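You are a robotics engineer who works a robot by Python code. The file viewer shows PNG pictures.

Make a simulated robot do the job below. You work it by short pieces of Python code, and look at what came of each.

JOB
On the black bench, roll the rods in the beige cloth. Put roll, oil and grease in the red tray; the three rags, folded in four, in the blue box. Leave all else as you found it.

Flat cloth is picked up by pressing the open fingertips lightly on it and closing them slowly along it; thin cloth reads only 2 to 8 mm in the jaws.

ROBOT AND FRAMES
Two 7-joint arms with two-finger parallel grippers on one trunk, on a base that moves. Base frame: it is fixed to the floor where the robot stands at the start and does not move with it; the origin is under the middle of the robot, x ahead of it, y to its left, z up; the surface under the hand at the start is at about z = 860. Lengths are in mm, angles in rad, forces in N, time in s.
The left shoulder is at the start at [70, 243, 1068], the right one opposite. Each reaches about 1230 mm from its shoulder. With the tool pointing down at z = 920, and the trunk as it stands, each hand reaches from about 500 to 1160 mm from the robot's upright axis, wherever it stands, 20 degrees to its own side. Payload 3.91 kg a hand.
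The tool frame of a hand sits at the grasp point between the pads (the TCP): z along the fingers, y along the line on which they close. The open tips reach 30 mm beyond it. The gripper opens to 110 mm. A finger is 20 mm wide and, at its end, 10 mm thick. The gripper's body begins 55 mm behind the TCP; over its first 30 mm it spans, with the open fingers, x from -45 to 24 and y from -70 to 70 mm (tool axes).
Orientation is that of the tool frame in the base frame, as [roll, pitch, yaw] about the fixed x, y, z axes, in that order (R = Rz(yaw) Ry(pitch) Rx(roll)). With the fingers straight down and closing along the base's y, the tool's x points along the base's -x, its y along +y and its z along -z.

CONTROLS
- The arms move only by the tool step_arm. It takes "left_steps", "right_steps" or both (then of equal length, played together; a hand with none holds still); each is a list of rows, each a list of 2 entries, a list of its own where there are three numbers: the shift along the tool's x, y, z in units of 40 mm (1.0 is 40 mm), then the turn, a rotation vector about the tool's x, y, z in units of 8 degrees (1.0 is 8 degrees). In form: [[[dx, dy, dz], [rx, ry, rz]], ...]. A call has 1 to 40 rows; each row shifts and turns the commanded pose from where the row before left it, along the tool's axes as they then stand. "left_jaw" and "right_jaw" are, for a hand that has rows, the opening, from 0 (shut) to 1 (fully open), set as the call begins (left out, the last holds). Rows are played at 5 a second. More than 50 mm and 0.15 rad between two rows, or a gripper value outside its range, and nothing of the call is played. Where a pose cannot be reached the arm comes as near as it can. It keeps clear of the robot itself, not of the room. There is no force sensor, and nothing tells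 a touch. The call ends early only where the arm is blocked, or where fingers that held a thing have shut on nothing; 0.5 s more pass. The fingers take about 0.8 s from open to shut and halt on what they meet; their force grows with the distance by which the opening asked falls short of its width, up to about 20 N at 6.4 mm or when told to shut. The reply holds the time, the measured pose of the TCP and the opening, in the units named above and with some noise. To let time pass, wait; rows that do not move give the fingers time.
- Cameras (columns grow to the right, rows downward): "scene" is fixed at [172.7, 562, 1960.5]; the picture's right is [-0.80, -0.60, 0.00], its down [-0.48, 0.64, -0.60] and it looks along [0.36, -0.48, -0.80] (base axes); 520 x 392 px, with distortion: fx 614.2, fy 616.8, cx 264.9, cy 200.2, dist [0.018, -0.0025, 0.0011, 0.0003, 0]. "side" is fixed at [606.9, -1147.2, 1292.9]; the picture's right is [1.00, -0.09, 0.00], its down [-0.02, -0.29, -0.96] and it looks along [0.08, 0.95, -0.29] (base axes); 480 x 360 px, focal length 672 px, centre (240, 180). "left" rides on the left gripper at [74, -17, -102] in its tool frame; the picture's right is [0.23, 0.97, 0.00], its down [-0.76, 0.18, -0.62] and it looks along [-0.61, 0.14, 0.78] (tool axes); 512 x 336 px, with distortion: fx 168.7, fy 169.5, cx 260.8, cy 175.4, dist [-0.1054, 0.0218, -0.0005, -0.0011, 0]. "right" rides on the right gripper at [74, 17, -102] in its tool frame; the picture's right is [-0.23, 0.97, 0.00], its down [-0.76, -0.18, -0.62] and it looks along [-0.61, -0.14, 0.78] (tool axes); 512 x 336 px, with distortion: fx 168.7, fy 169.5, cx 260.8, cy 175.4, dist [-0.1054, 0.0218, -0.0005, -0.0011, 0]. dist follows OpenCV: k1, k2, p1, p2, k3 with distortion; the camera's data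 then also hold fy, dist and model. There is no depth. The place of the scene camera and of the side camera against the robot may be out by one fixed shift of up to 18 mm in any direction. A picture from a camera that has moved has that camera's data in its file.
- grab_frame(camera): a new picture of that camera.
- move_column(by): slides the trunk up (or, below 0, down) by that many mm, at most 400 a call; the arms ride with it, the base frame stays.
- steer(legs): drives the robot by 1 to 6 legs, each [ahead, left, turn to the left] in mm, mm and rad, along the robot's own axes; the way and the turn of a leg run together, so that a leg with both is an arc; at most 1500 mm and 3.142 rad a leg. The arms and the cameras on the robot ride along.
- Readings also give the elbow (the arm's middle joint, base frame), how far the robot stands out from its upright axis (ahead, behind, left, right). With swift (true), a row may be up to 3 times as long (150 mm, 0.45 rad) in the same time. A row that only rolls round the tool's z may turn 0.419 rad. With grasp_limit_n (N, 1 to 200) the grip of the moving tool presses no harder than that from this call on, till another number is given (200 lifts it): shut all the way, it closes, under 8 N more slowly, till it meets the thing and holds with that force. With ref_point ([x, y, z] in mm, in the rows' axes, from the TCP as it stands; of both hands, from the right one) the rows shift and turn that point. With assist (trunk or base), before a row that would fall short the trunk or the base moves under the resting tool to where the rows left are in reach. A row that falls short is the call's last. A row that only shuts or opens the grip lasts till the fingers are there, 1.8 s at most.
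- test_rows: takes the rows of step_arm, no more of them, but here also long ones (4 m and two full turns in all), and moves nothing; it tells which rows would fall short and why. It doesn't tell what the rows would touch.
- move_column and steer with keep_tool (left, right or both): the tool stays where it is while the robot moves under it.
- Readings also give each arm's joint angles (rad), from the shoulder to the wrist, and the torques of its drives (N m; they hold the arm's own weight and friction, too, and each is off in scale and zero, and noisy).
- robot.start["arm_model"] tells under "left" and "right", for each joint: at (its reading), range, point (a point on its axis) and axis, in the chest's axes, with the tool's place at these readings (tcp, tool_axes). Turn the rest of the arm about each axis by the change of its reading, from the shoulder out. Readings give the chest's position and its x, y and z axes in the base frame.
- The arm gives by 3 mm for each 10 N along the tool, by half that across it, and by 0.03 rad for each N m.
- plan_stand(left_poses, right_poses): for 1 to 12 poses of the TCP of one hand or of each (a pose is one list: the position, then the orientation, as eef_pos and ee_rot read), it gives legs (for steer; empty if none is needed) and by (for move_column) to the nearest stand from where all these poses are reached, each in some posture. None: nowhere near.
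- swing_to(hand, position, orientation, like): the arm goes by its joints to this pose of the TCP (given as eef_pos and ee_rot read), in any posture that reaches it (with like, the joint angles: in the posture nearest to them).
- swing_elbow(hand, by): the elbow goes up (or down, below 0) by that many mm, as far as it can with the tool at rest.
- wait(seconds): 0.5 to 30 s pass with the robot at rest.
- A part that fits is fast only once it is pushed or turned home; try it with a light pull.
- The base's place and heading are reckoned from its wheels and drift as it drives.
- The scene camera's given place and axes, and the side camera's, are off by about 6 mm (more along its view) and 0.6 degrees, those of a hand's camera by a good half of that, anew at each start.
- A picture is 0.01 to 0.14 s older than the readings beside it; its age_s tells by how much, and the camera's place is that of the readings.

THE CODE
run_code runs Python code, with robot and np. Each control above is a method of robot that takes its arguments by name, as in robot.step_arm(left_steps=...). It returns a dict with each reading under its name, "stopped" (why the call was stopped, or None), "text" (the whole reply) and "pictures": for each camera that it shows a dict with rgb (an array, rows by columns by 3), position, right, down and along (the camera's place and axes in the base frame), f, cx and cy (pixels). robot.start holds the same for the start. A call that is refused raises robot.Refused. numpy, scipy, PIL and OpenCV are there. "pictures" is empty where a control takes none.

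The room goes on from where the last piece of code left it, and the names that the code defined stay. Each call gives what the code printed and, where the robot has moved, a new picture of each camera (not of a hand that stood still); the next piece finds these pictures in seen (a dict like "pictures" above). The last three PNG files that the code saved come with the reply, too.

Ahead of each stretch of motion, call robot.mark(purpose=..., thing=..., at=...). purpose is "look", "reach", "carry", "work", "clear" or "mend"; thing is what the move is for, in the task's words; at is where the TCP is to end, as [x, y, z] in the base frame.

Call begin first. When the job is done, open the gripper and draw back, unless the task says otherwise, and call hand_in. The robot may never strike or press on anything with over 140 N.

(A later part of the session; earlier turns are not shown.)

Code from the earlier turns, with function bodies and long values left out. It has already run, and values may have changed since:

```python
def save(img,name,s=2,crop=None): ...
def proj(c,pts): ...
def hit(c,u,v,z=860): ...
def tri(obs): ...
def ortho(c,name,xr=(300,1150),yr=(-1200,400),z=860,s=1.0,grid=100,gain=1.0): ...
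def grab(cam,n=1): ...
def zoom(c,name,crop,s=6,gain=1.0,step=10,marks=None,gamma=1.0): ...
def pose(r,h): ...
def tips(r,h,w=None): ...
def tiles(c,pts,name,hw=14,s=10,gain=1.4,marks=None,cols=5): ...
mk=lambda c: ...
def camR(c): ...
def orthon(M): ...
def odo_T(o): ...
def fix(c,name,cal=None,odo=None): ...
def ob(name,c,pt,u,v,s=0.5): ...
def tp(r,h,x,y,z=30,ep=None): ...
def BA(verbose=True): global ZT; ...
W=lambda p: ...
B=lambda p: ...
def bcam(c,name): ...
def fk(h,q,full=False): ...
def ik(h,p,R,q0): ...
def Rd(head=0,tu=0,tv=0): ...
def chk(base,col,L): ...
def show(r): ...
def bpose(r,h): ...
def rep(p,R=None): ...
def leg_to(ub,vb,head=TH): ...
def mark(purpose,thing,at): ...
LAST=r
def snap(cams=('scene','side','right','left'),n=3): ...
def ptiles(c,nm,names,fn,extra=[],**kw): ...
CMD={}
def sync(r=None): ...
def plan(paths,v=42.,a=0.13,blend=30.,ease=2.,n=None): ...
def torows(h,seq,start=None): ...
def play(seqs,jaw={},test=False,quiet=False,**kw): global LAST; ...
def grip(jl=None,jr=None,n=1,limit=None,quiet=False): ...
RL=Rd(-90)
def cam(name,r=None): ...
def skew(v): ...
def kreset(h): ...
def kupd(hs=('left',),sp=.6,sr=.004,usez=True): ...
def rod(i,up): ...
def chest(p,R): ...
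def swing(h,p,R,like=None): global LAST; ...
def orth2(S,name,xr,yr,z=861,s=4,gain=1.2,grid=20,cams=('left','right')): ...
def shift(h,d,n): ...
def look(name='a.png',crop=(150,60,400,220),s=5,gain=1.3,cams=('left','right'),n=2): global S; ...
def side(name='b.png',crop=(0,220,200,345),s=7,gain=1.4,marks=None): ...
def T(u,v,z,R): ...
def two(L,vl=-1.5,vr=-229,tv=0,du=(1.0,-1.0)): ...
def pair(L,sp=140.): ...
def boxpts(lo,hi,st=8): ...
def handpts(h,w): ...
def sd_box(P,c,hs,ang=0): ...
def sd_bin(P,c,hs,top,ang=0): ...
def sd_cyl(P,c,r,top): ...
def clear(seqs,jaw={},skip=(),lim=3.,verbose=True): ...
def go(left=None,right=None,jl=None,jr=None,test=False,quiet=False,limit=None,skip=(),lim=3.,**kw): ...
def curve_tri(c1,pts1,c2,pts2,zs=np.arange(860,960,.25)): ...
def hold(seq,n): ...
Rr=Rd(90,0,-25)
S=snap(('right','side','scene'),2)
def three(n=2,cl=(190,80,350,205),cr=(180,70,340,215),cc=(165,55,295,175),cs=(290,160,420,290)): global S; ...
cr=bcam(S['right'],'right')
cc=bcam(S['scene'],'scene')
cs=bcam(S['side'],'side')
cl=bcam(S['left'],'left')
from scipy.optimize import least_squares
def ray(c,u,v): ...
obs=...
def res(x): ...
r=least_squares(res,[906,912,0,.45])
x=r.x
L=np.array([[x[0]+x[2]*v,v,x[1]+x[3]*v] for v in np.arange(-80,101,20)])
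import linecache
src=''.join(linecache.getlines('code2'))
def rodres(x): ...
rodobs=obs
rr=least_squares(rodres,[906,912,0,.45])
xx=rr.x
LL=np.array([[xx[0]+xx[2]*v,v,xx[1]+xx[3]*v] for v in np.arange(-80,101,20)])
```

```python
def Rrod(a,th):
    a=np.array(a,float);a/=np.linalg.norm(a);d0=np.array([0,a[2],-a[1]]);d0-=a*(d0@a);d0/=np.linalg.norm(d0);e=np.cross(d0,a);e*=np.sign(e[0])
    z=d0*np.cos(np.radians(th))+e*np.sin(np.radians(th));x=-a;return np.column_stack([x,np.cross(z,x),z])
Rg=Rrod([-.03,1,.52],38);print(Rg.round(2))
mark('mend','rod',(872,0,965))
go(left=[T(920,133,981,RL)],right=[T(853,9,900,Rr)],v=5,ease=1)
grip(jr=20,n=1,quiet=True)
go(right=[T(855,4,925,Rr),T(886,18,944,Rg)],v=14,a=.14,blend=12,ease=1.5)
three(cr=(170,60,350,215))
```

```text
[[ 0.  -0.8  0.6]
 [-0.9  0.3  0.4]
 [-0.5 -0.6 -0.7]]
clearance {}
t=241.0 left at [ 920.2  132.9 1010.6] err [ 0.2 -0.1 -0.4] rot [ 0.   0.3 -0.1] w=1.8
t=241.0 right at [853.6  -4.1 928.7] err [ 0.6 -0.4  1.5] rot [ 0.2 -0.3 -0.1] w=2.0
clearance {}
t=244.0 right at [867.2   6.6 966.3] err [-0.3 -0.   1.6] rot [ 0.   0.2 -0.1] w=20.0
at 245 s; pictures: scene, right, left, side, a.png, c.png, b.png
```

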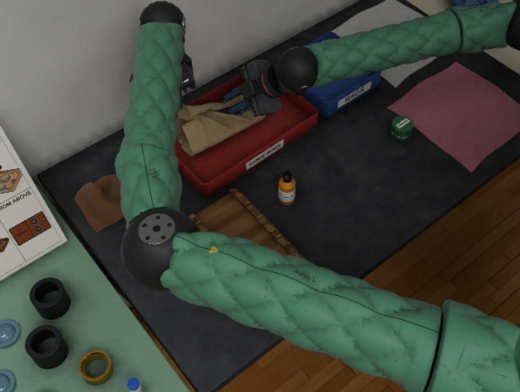

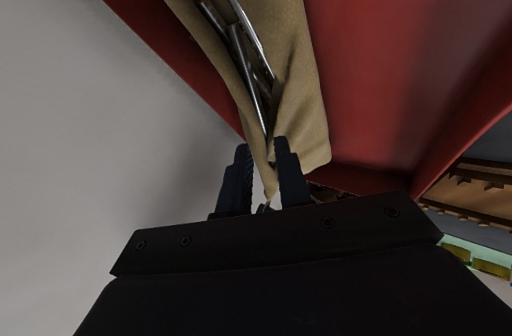

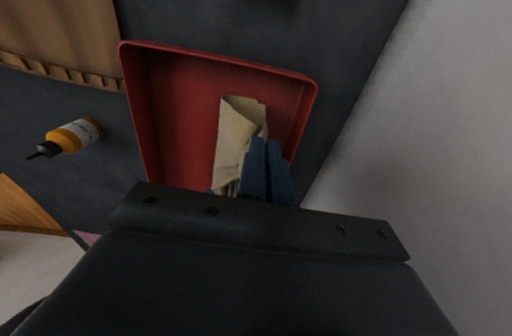

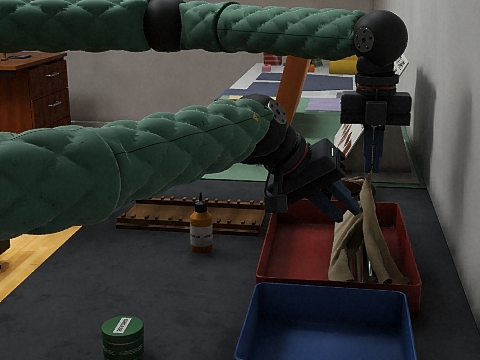

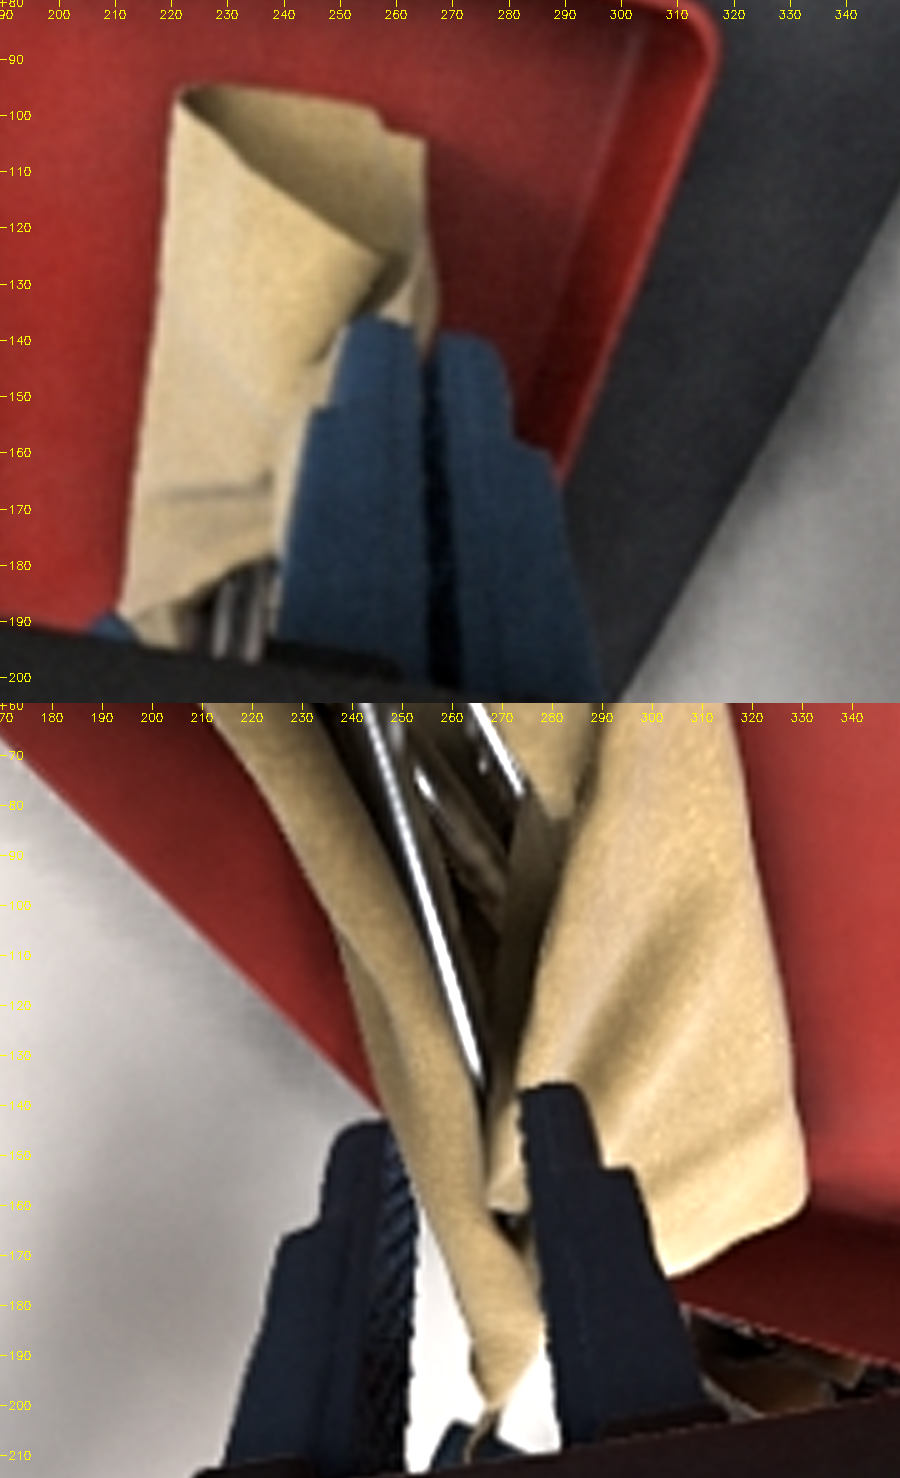

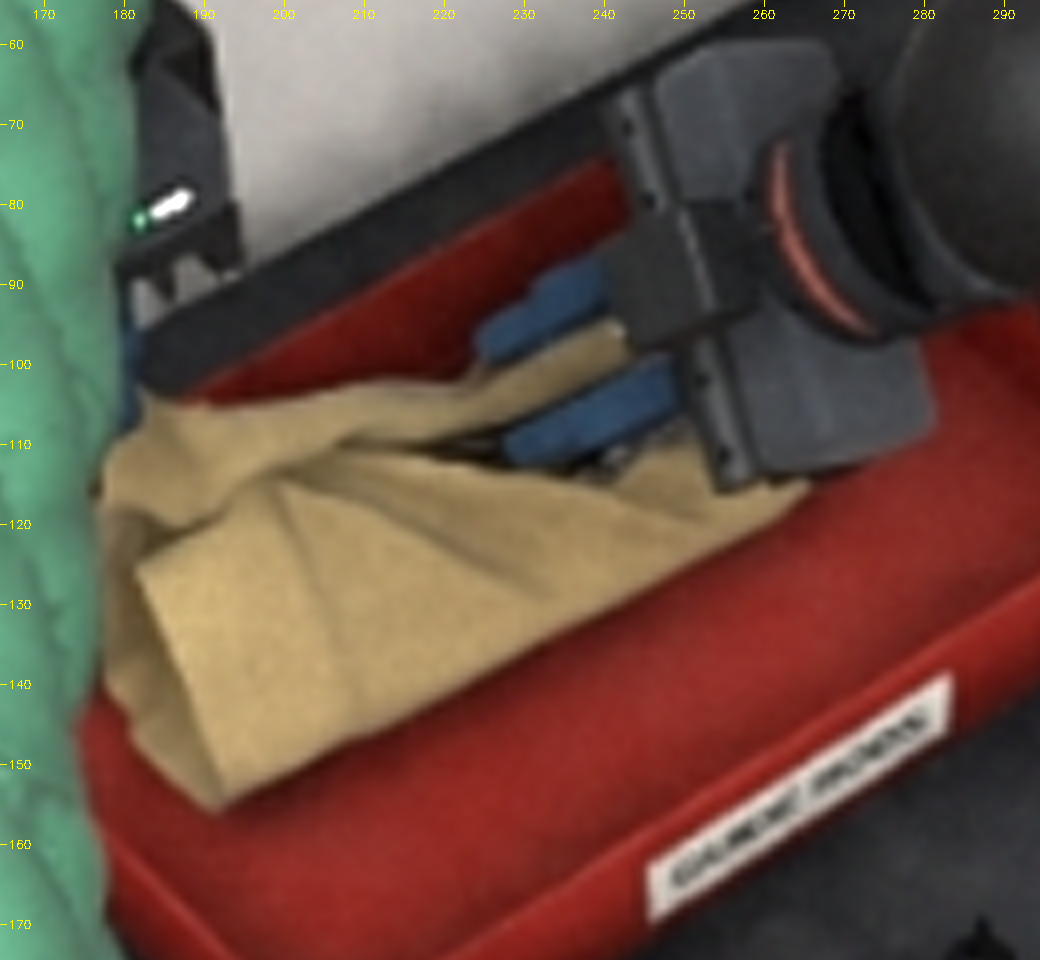

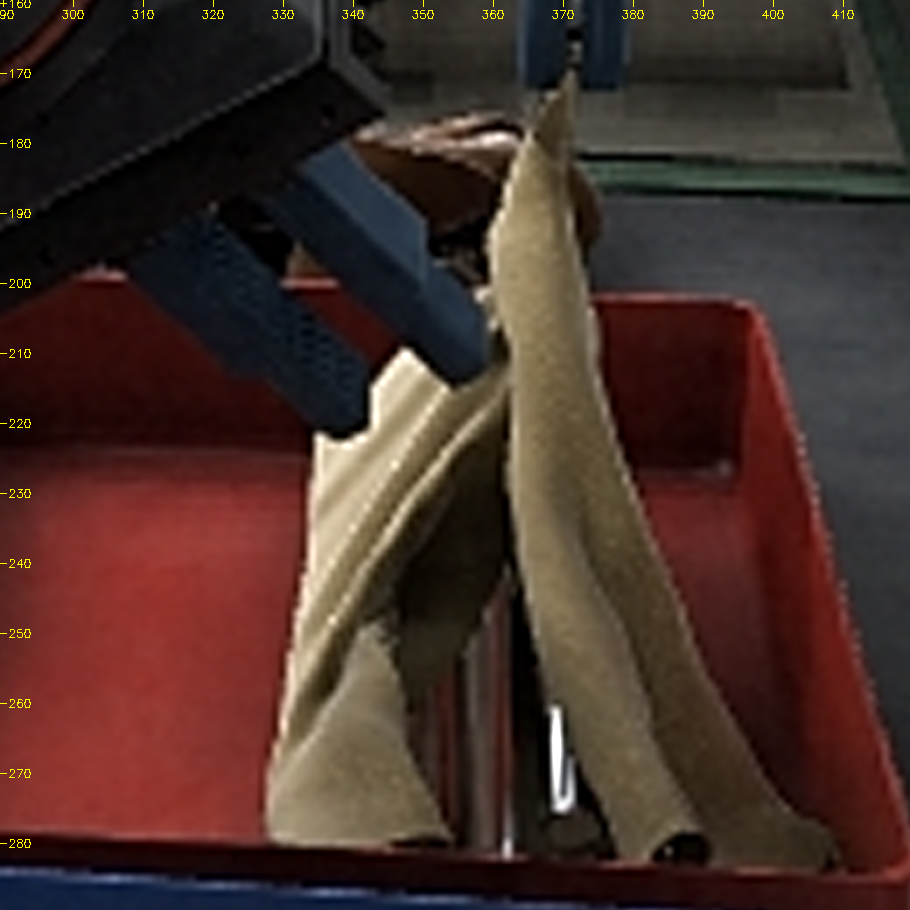

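```python
zoom(S['right'],'a.png',(160,0,320,175),s=7,gain=2.0,step=10,gamma=.7)
zoom(S['side'],'b.png',(340,225,400,285),s=16,gain=2.2,step=5,gamma=.7)
```

```text
at 245 s; pictures: a.png, b.png
```

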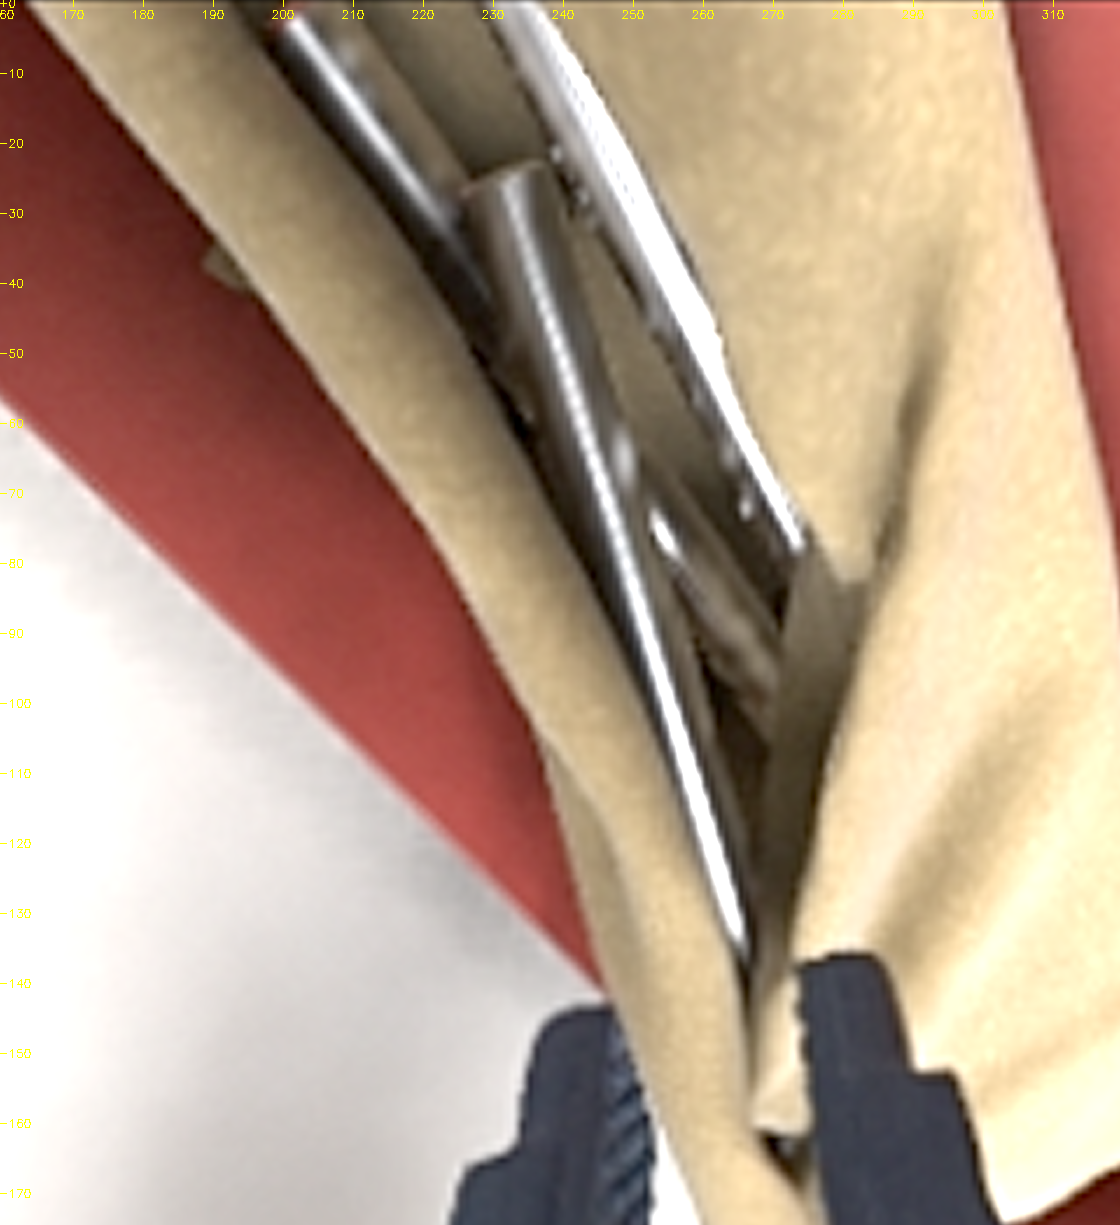

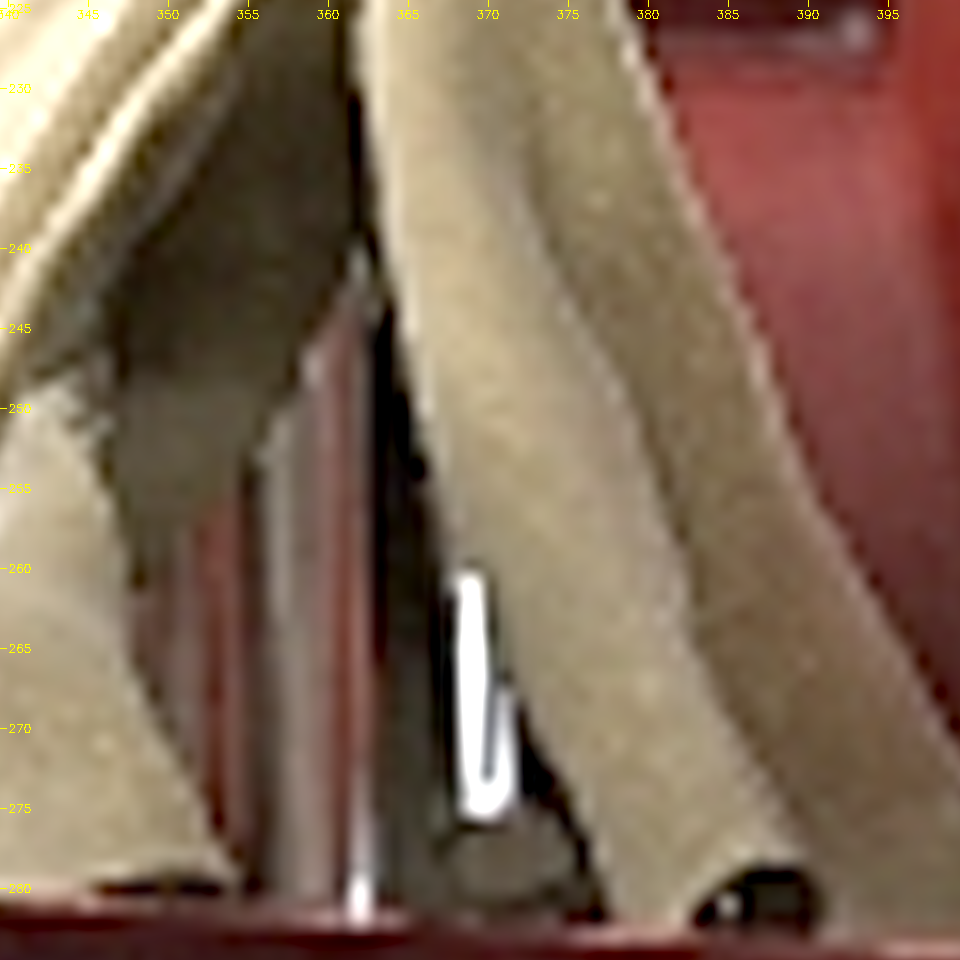

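```python
cr=bcam(S['right'],'right');cc=bcam(S['scene'],'scene');cs=bcam(S['side'],'side');cl=bcam(S['left'],'left')
print(cr['position'])
E,_e=tri([(cr,231,25.5),(cs,370.6,278.3)]);print('end',E,_e)
# axis plane from right cam: centre line px
for px in [(238,50),(244.5,72),(251,92),(258,112),(265,136)]:
    print(px,[hit(cr,*px,z).round(1).tolist() for z in(885,900,915,930)])
print('near rod',[hit(cr,*px,871.5).round(1).tolist() for px in [(237,3),(250,28),(262,55),(272,76)]])
print('front rod',[hit(cr,*px,871.5).round(1).tolist() for px in [(203,3),(222,28),(256,77),(268,96)]])
print('B fold');curve_tri(cr,[(195,3),(207,20),(222,43),(235,66),(247,90),(257,115),(263,136)],cs,[(378,282),(372,268),(367,255),(364,242),(362,226),(362,205)])
print('A edge');curve_tri(cr,[(274,78),(271,92),(269,110),(268,130)],cs,[(348,262),(355,254),(362,240)])
print('A ridge');curve_tri(cr,[(283,84),(278,105),(274,128)],cs,[(340,250),(346,238),(354,226),(362,214)])
```

```text
[798.8 -89.5 991.9]
end [921.7 -47.6 869.9] [1.8449789848302103, 1.8449789848303997]
(238, 50) [[916.0, -33.7, 885.0], [899.5, -41.5, 900.0], [883.1, -49.4, 915.0], [866.7, -57.2, 930.0]]
(244.5, 72) [[924.1, -12.7, 885.0], [906.5, -23.5, 900.0], [888.9, -34.2, 915.0], [871.3, -45.0, 930.0]]
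(251, 92) [[932.7, 12.0, 885.0], [913.9, -2.2, 900.0], [895.1, -16.4, 915.0], [876.3, -30.7, 930.0]]
(258, 112) [[943.1, 44.7, 885.0], [922.8, 25.9, 900.0], [902.6, 7.1, 915.0], [882.4, -11.8, 930.0]]
(265, 136) [[964.2, 102.3, 885.0], [941.0, 75.4, 900.0], [917.8, 48.5, 915.0], [894.6, 21.6, 930.0]]
near rod [[906.1, -58.6, 871.5], [905.9, -40.7, 871.5], [907.6, -17.3, 871.5], [908.3, 5.5, 871.5]]
front rod [[936.6, -68.5, 871.5], [933.3, -48.0, 871.5], [928.7, 4.7, 871.5], [927.5, 31.9, 871.5]]
B fold
(195, 3) [924.  -73.8 888.5] 0.08
(207, 20) [921.6 -62.7 890. ] 0.09
(222, 43) [918.3 -46.2 893. ] 0.11
(235, 66) [913.8 -29.2 898.8] 0.05
(247, 90) [910.7  -9.4 905. ] 0.08
(257, 115) [908.3  13.1 913.8] 0.14
(263, 136) [906.5  32.5 924.2] 0.08
A edge
(274, 78) [895.7  -2.3 884.2] 0.03
(271, 92) [900.7   7.5 890.8] 0.09
(269, 110) [907.   23.1 899. ] 0.2
(268, 130) [912.6  42.3 910.5] 11.09
A ridge
(283, 84) [876.5  -8.6 899.5] 0.16
(278, 105) [882.4   4.2 909. ] 0.16
(274, 128) [892.   24.9 918.2] 0.07
at 245 s; pictures: none, as the robot has not moved
```

```python
ax=np.array([-.1,1,.53]);ax/=np.linalg.norm(ax)
Rg=Rrod(ax,8);d0=Rg[:,2];Cc=np.array([917.7,-8,891.])
sk=Cc-8.5*d0
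mark('mend','rod',Cc)
go(right=[T(*(sk+[-19,-8,22]),Rg),T(*(sk+[-19,0,0]),Rg),T(*(sk+[1,0,0]),Rg)],jr=0,v=[18,9,6],a=.14,blend=[8,4,4],ease=1)
grip(jr=22,n=1,quiet=True)
S=snap(('right','side'),2)
zoom(S['right'],'a.png',(185,55,335,205),s=7,gain=2.0,step=10,gamma=.8)
zoom(S['side'],'b.png',(330,195,410,285),s=11,gain=2.0,step=5,gamma=.8)
```

```text
clearance {}
t=248.2 right at [913.3 -26.3 925.5] err [-0.1 -0.   1. ] rot [ 0.1 -0.  -0.2] w=0.0
at 250 s; pictures: scene, right, side, a.png, b.png
```

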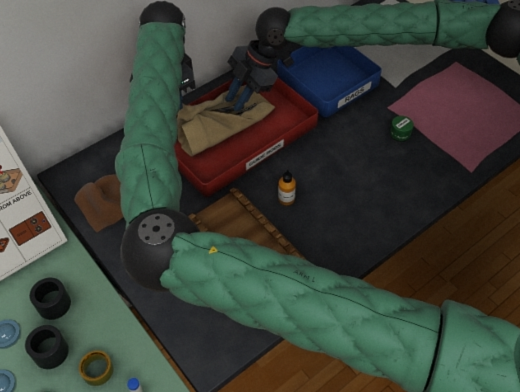

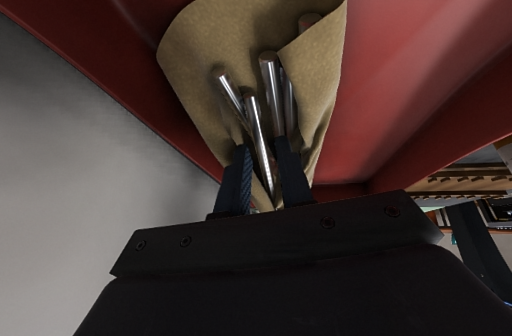

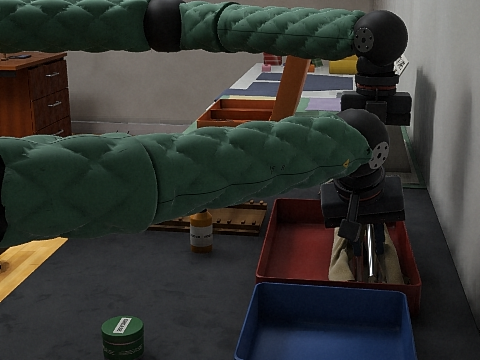

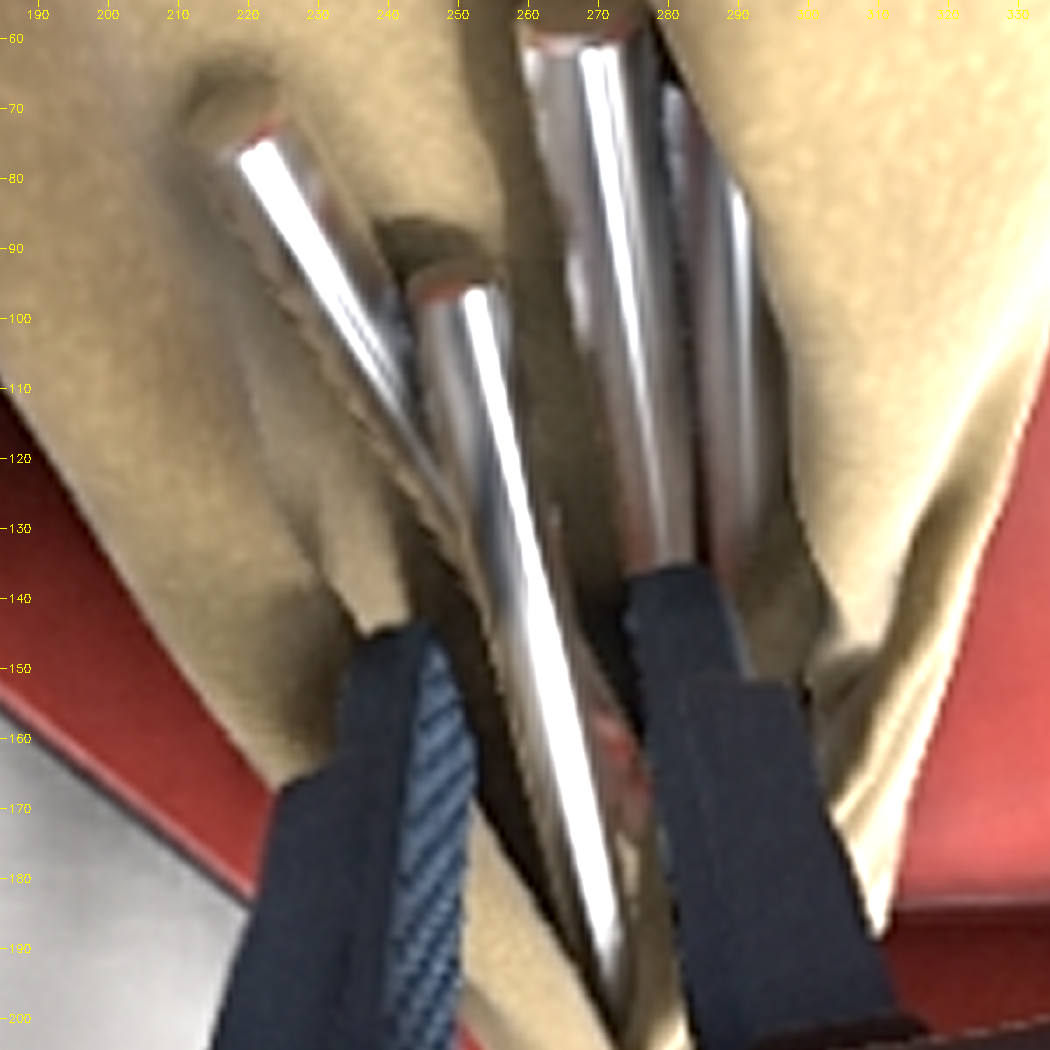

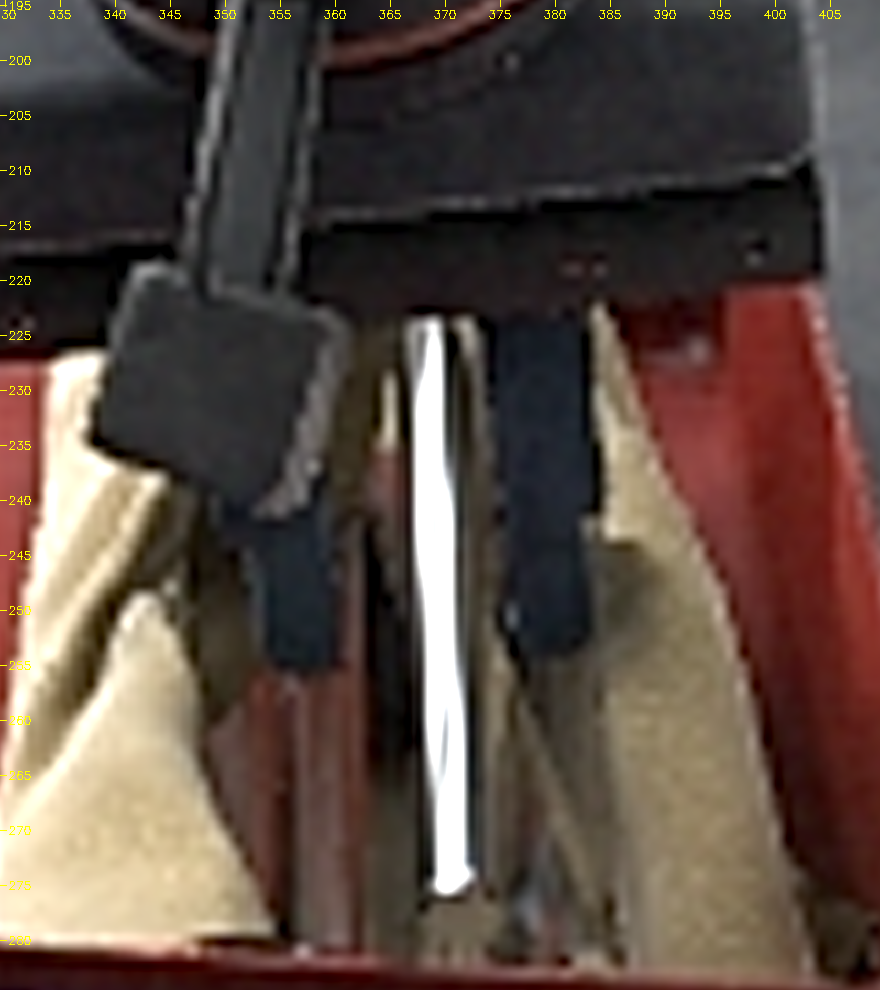

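```python
go(right=[T(*(Cc+5*d0+[2.5,0,0]),Rg)],v=7,ease=1)
r=grip(jr=0,limit=200)
S=snap(('right','side'),2)
zoom(S['right'],'a.png',(185,55,335,205),s=7,gain=2.0,step=10,gamma=.8)
```

```text
clearance {}
t=253.8 right at [916.8 -20.2 913. ] err [ 0.1 -0.3  0.3] rot [ 0.1  0.1 -0.1] w=22.0
t=254.7 right at [916.8 -20.1 913.6] err [ 0.  -0.2  0.9] rot [ 0.1  0.1 -0.4] w=11.5
at 256 s; pictures: scene, right, side, a.png
```

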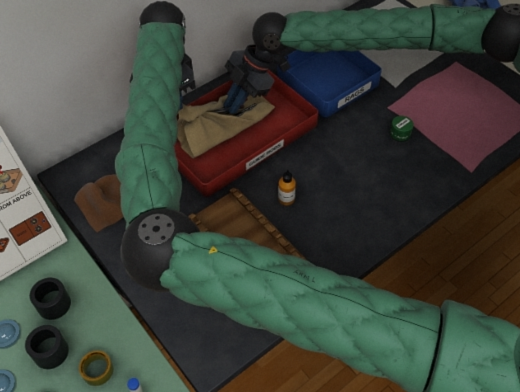

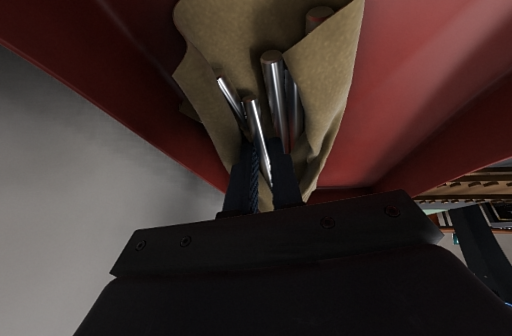

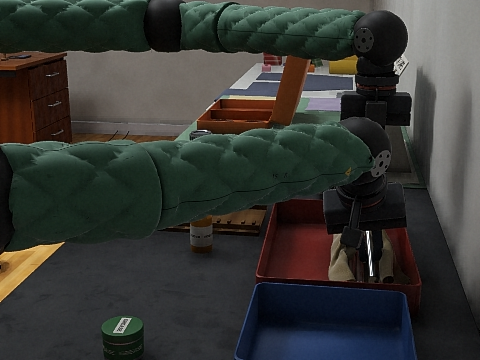

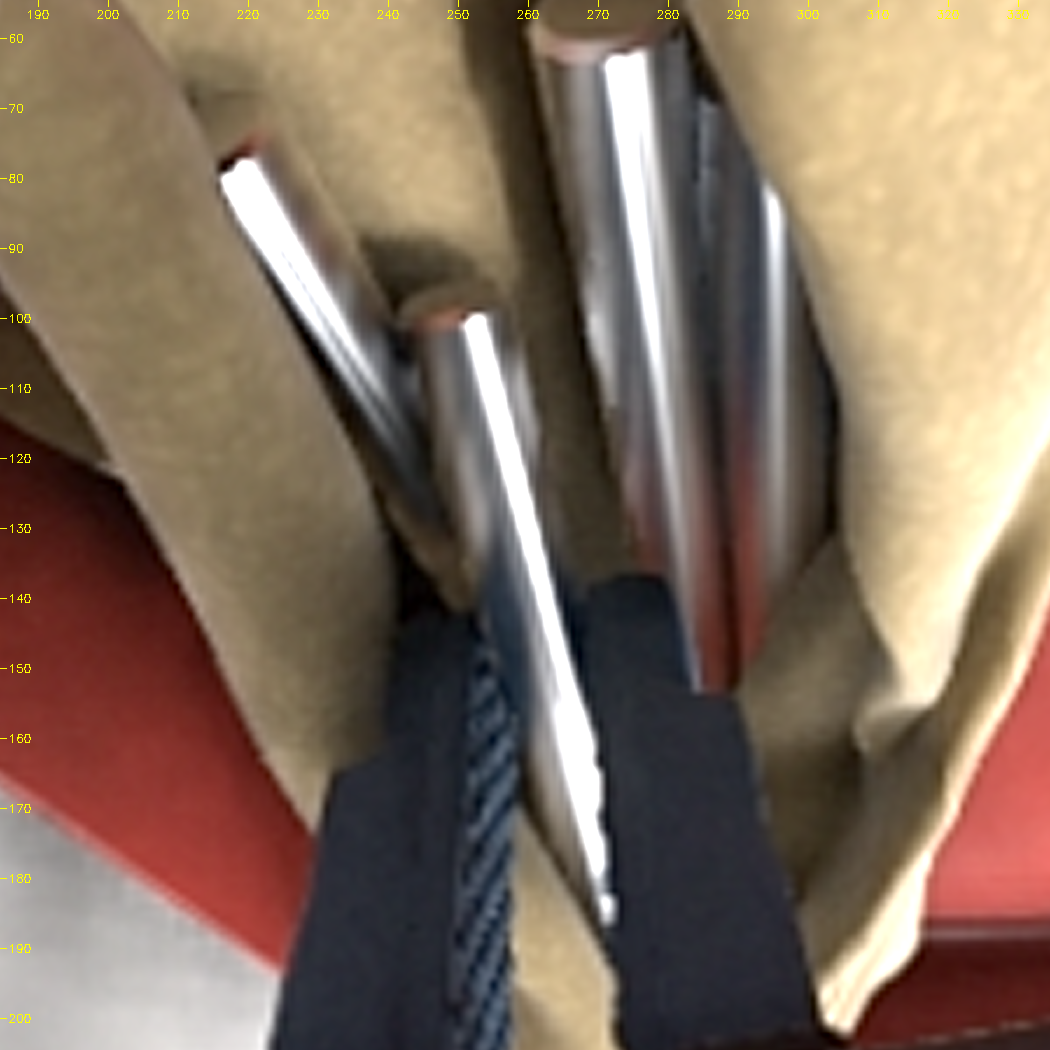

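```python
ax2=np.array([-.1,1,.30]);ax2/=np.linalg.norm(ax2);Rg2=Rrod(ax2,4);d2=Rg2[:,2]
G1=np.array([921.,-22,905]);G2=G1-ax2*62+[0,0,4]
mark('mend','rod',G2)
go(right=[T(*(G1+5*d2),Rg2),T(*(G2+5*d2),Rg2)],v=[7,9],blend=8,ease=1.5)
three(cr=(170,60,350,215))
```

```text
clearance {}
STOPPED time_s: 258.3
left_eef_pos: [925.1, -92.8, 1010.6]
left_ee_rot: [-3.14, 0.0, 1.326]
left_gripper_width: 1.8
left_joint angles: [1.552, 0.583, -1.543, 1.234, 1.543, -1.574, -0.916]
left_joint torques: [54.34, 2.83, 17.12, -2.5, -0.29, -0.49, 0.06]
left_elbow: [570.0, 277.0, 1210.0]
right_eef_pos: [876.0, -304.4, 916.7]
right_ee_rot: [-3.044, 0.29, -1.721]
right_gripper_width: 0.0
right_joint angles: [1.44, 0.321, -1.55, 1.15, 1.613, -1.225, -0.857]
right_joint torques: [62.22, -2.3, 21.53, 0.95, 0.12, 0.24, 0.05]
right_elbow: [399.0, -596.0, 1150.0]
right joints allow a turn about the tool's z of: [3.84, -2.094]
trunk travel left (down, up): [-663.0, 277.0]
robot x, y, heading: [-79.9, -85.0, -0.246]
stands out: [1040.0, 270.0, 600.0, 460.0]
chest position: [-64.5, -86.3, 1216.8]
chest axes: [[0.9693, -0.2454, -0.0129], [0.2455, 0.9694, -0.0013], [0.0129, -0.0019, 0.9999]]
stopped in row 
t=258.3 stopped=stopped in row 10 (right hand): the held thing left the tool; the commanded pose is now the measured one
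 left [ 920.6  133.3 1010.6] z-axis [-0.  0. -1.] x-axis [0. 1. 0.] w=1.8
 right [924.1 -83.9 916.7] z-axis [ 0.1  0.3 -0.9] x-axis [ 0.1 -0.9 -0.3] w=0.0
Traceback (most recent call last):
  File "code103", line 5, in <module>
    go(right=[T(*(G1+5*d2),Rg2),T(*(G2+5*d2),Rg2)],v=[7,9],blend=8,ease=1.5)
    ~~^^^^^^^^^^^^^^^^^^^^^^^^^^^^^^^^^^^^^^^^^^^^^^^^^^^^^^^^^^^^^^^^^^^^^^
  File "code51", line 45, in go
    return play(sq,jaw,test,quiet,**({} if limit is None else {'grasp_limit_n':limit}))
  File "code10", line 62, in play
    print('STOPPED',r['text'][:900]);show(r);raise RuntimeError('stopped')
                                             ^^^^^^^^^^^^^^^^^^^^^^^^^^^^^
RuntimeError: stopped
at 258 s; pictures: scene, right, side
```

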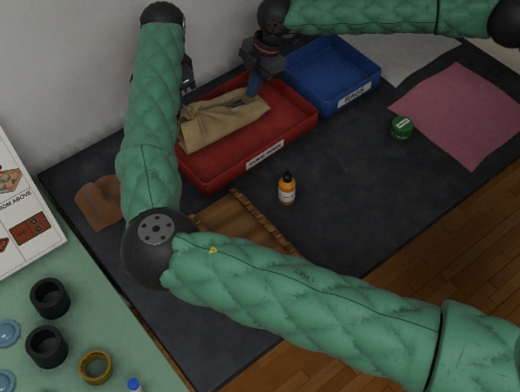

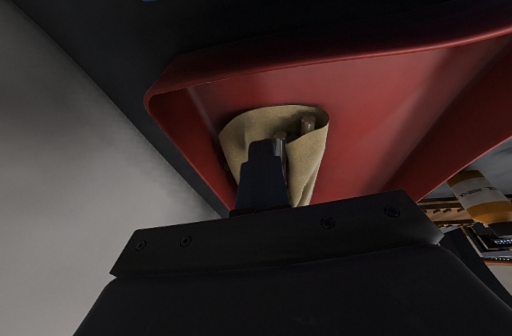

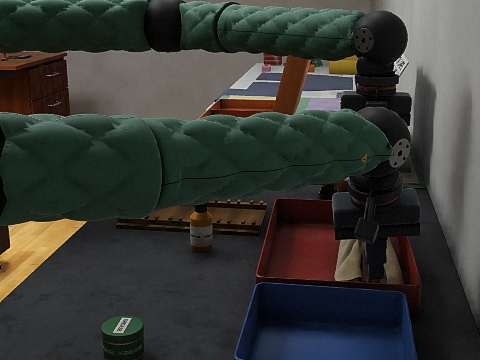

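```python
CMD['right']=bpose(LAST,'right');kreset('right')
three(cr=(190,80,350,215))
```

```text
at 259 s; pictures: a.png, c.png, b.png
```

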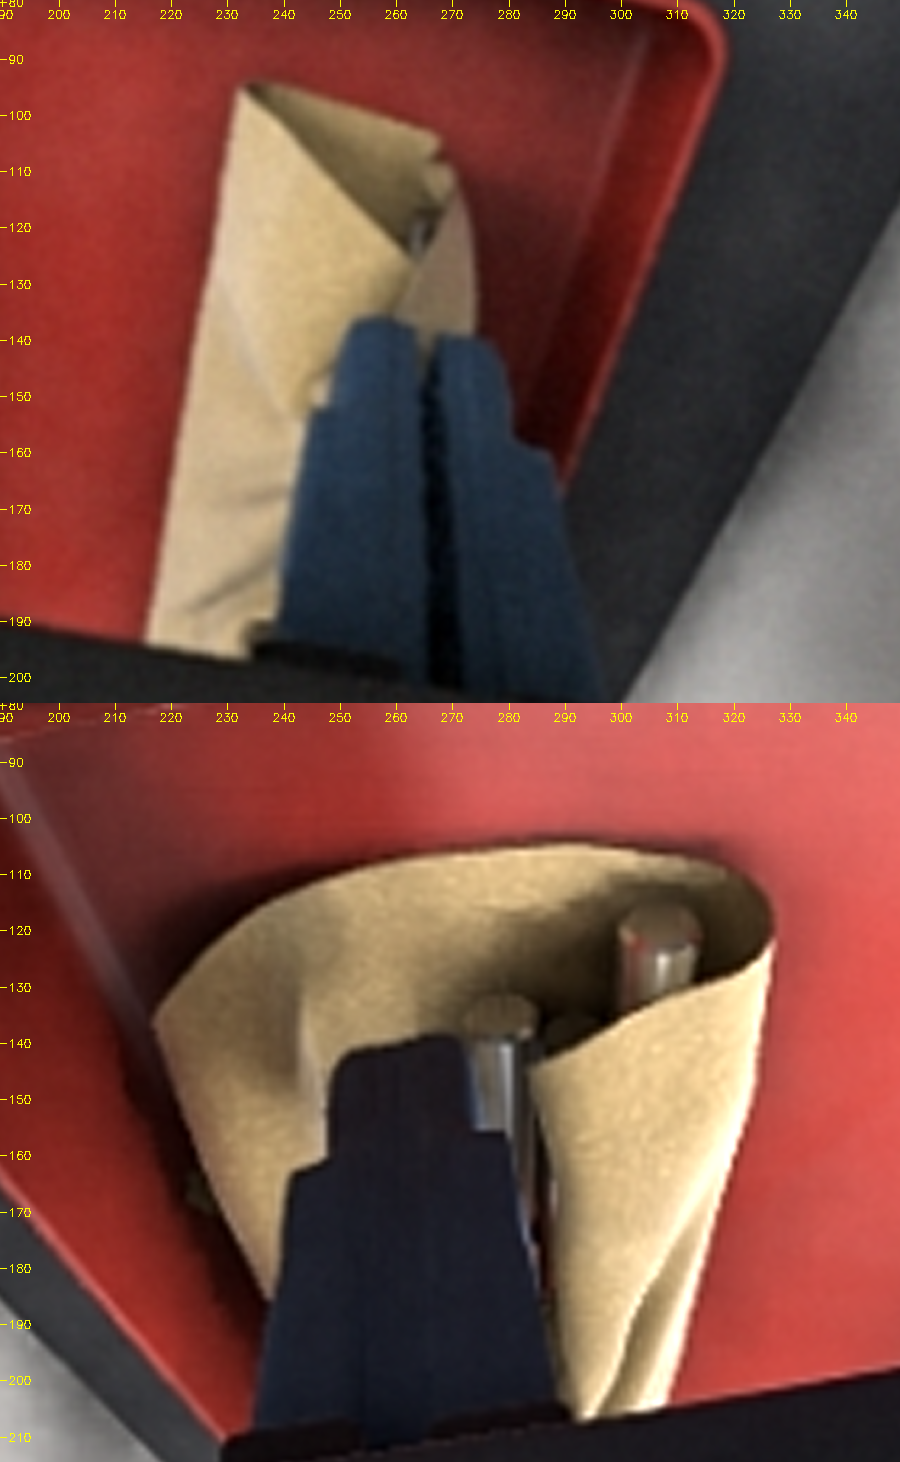

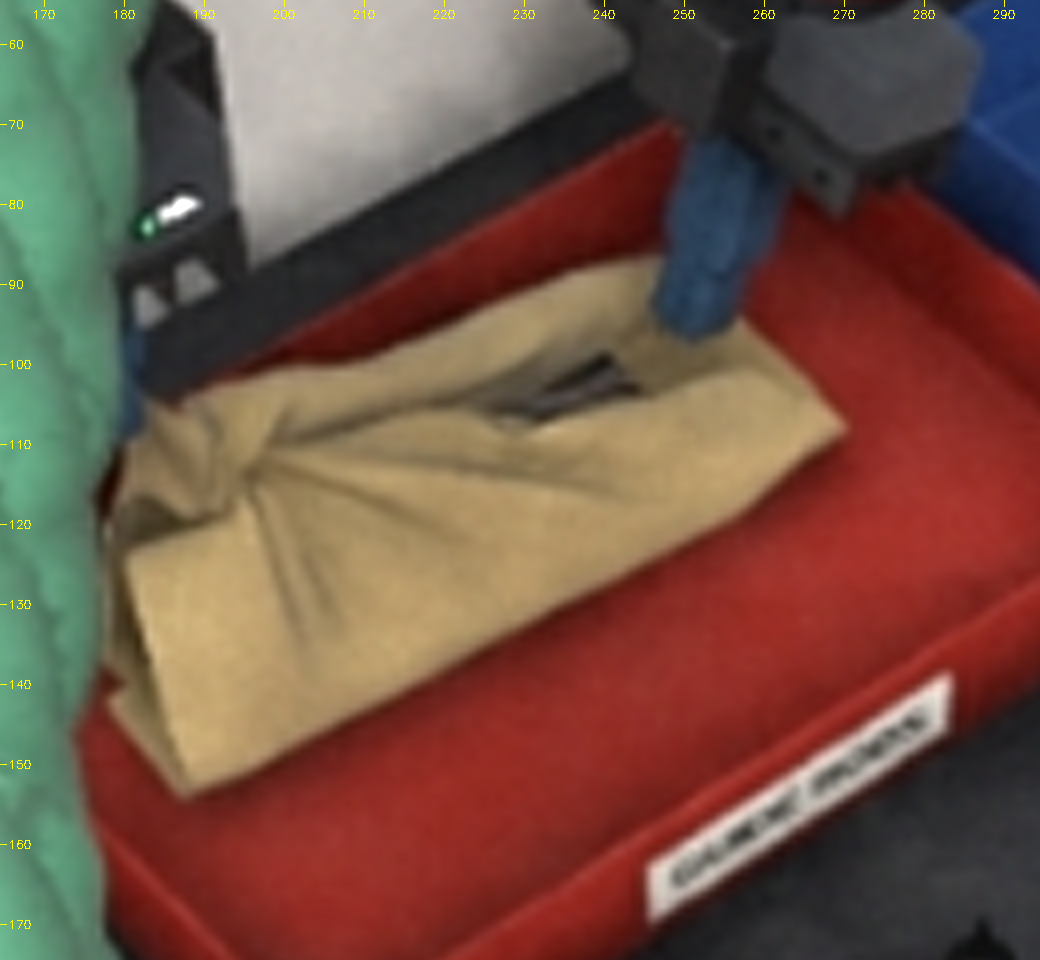

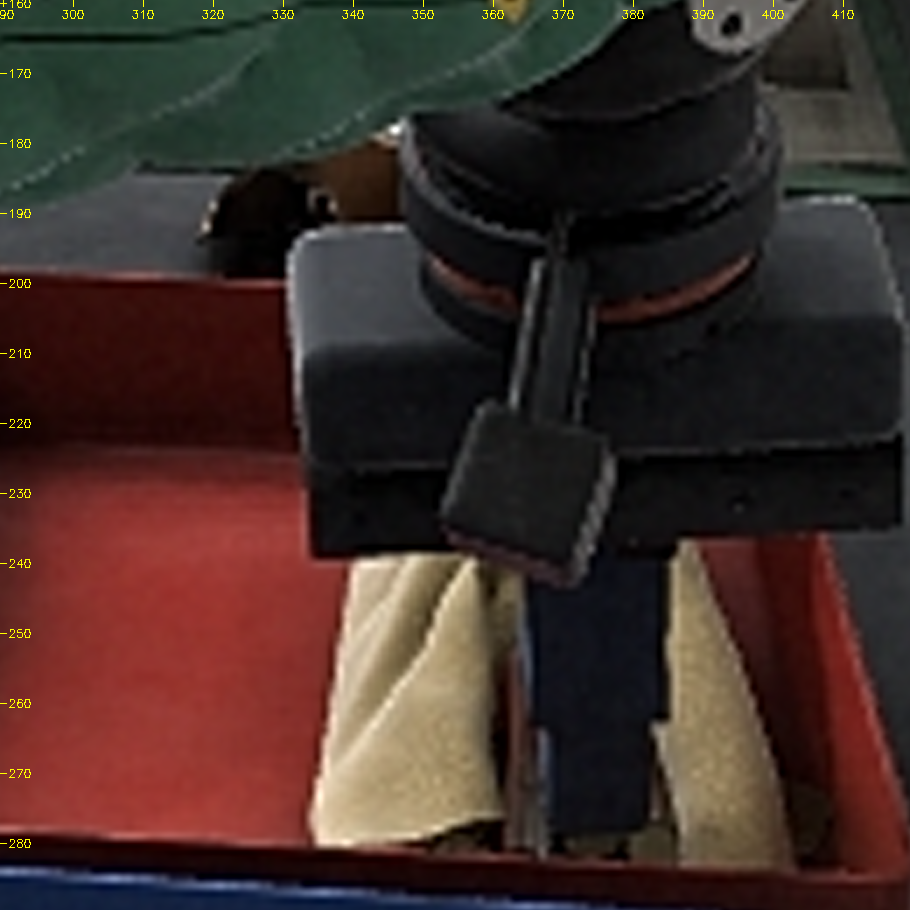

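```python
mark('mend','rod',(922,-40,945))
go(right=[T(926,-60,905,Rg2),T(928,-22,922,Rg)],v=14,blend=10,ease=1.5)
kupd(('right',))
S=snap(n=2)
zoom(S['right'],'a.png',(165,20,335,215),s=6,gain=2.0,step=10,gamma=.8)
zoom(S['side'],'b.png',(330,195,420,285),s=11,gain=2.0,step=5,gamma=.8)
zoom(S['scene'],'c.png',(172,80,280,160),s=11,gain=1.9,step=5)
```

```text
clearance {}
t=260.3 right at [922.8 -36.4 947.5] err [-1.  -0.2 -0.6] rot [-0.3 -0.   0.3] w=0.0
at 262 s; pictures: scene, right, side, a.png, b.png, c.png
```

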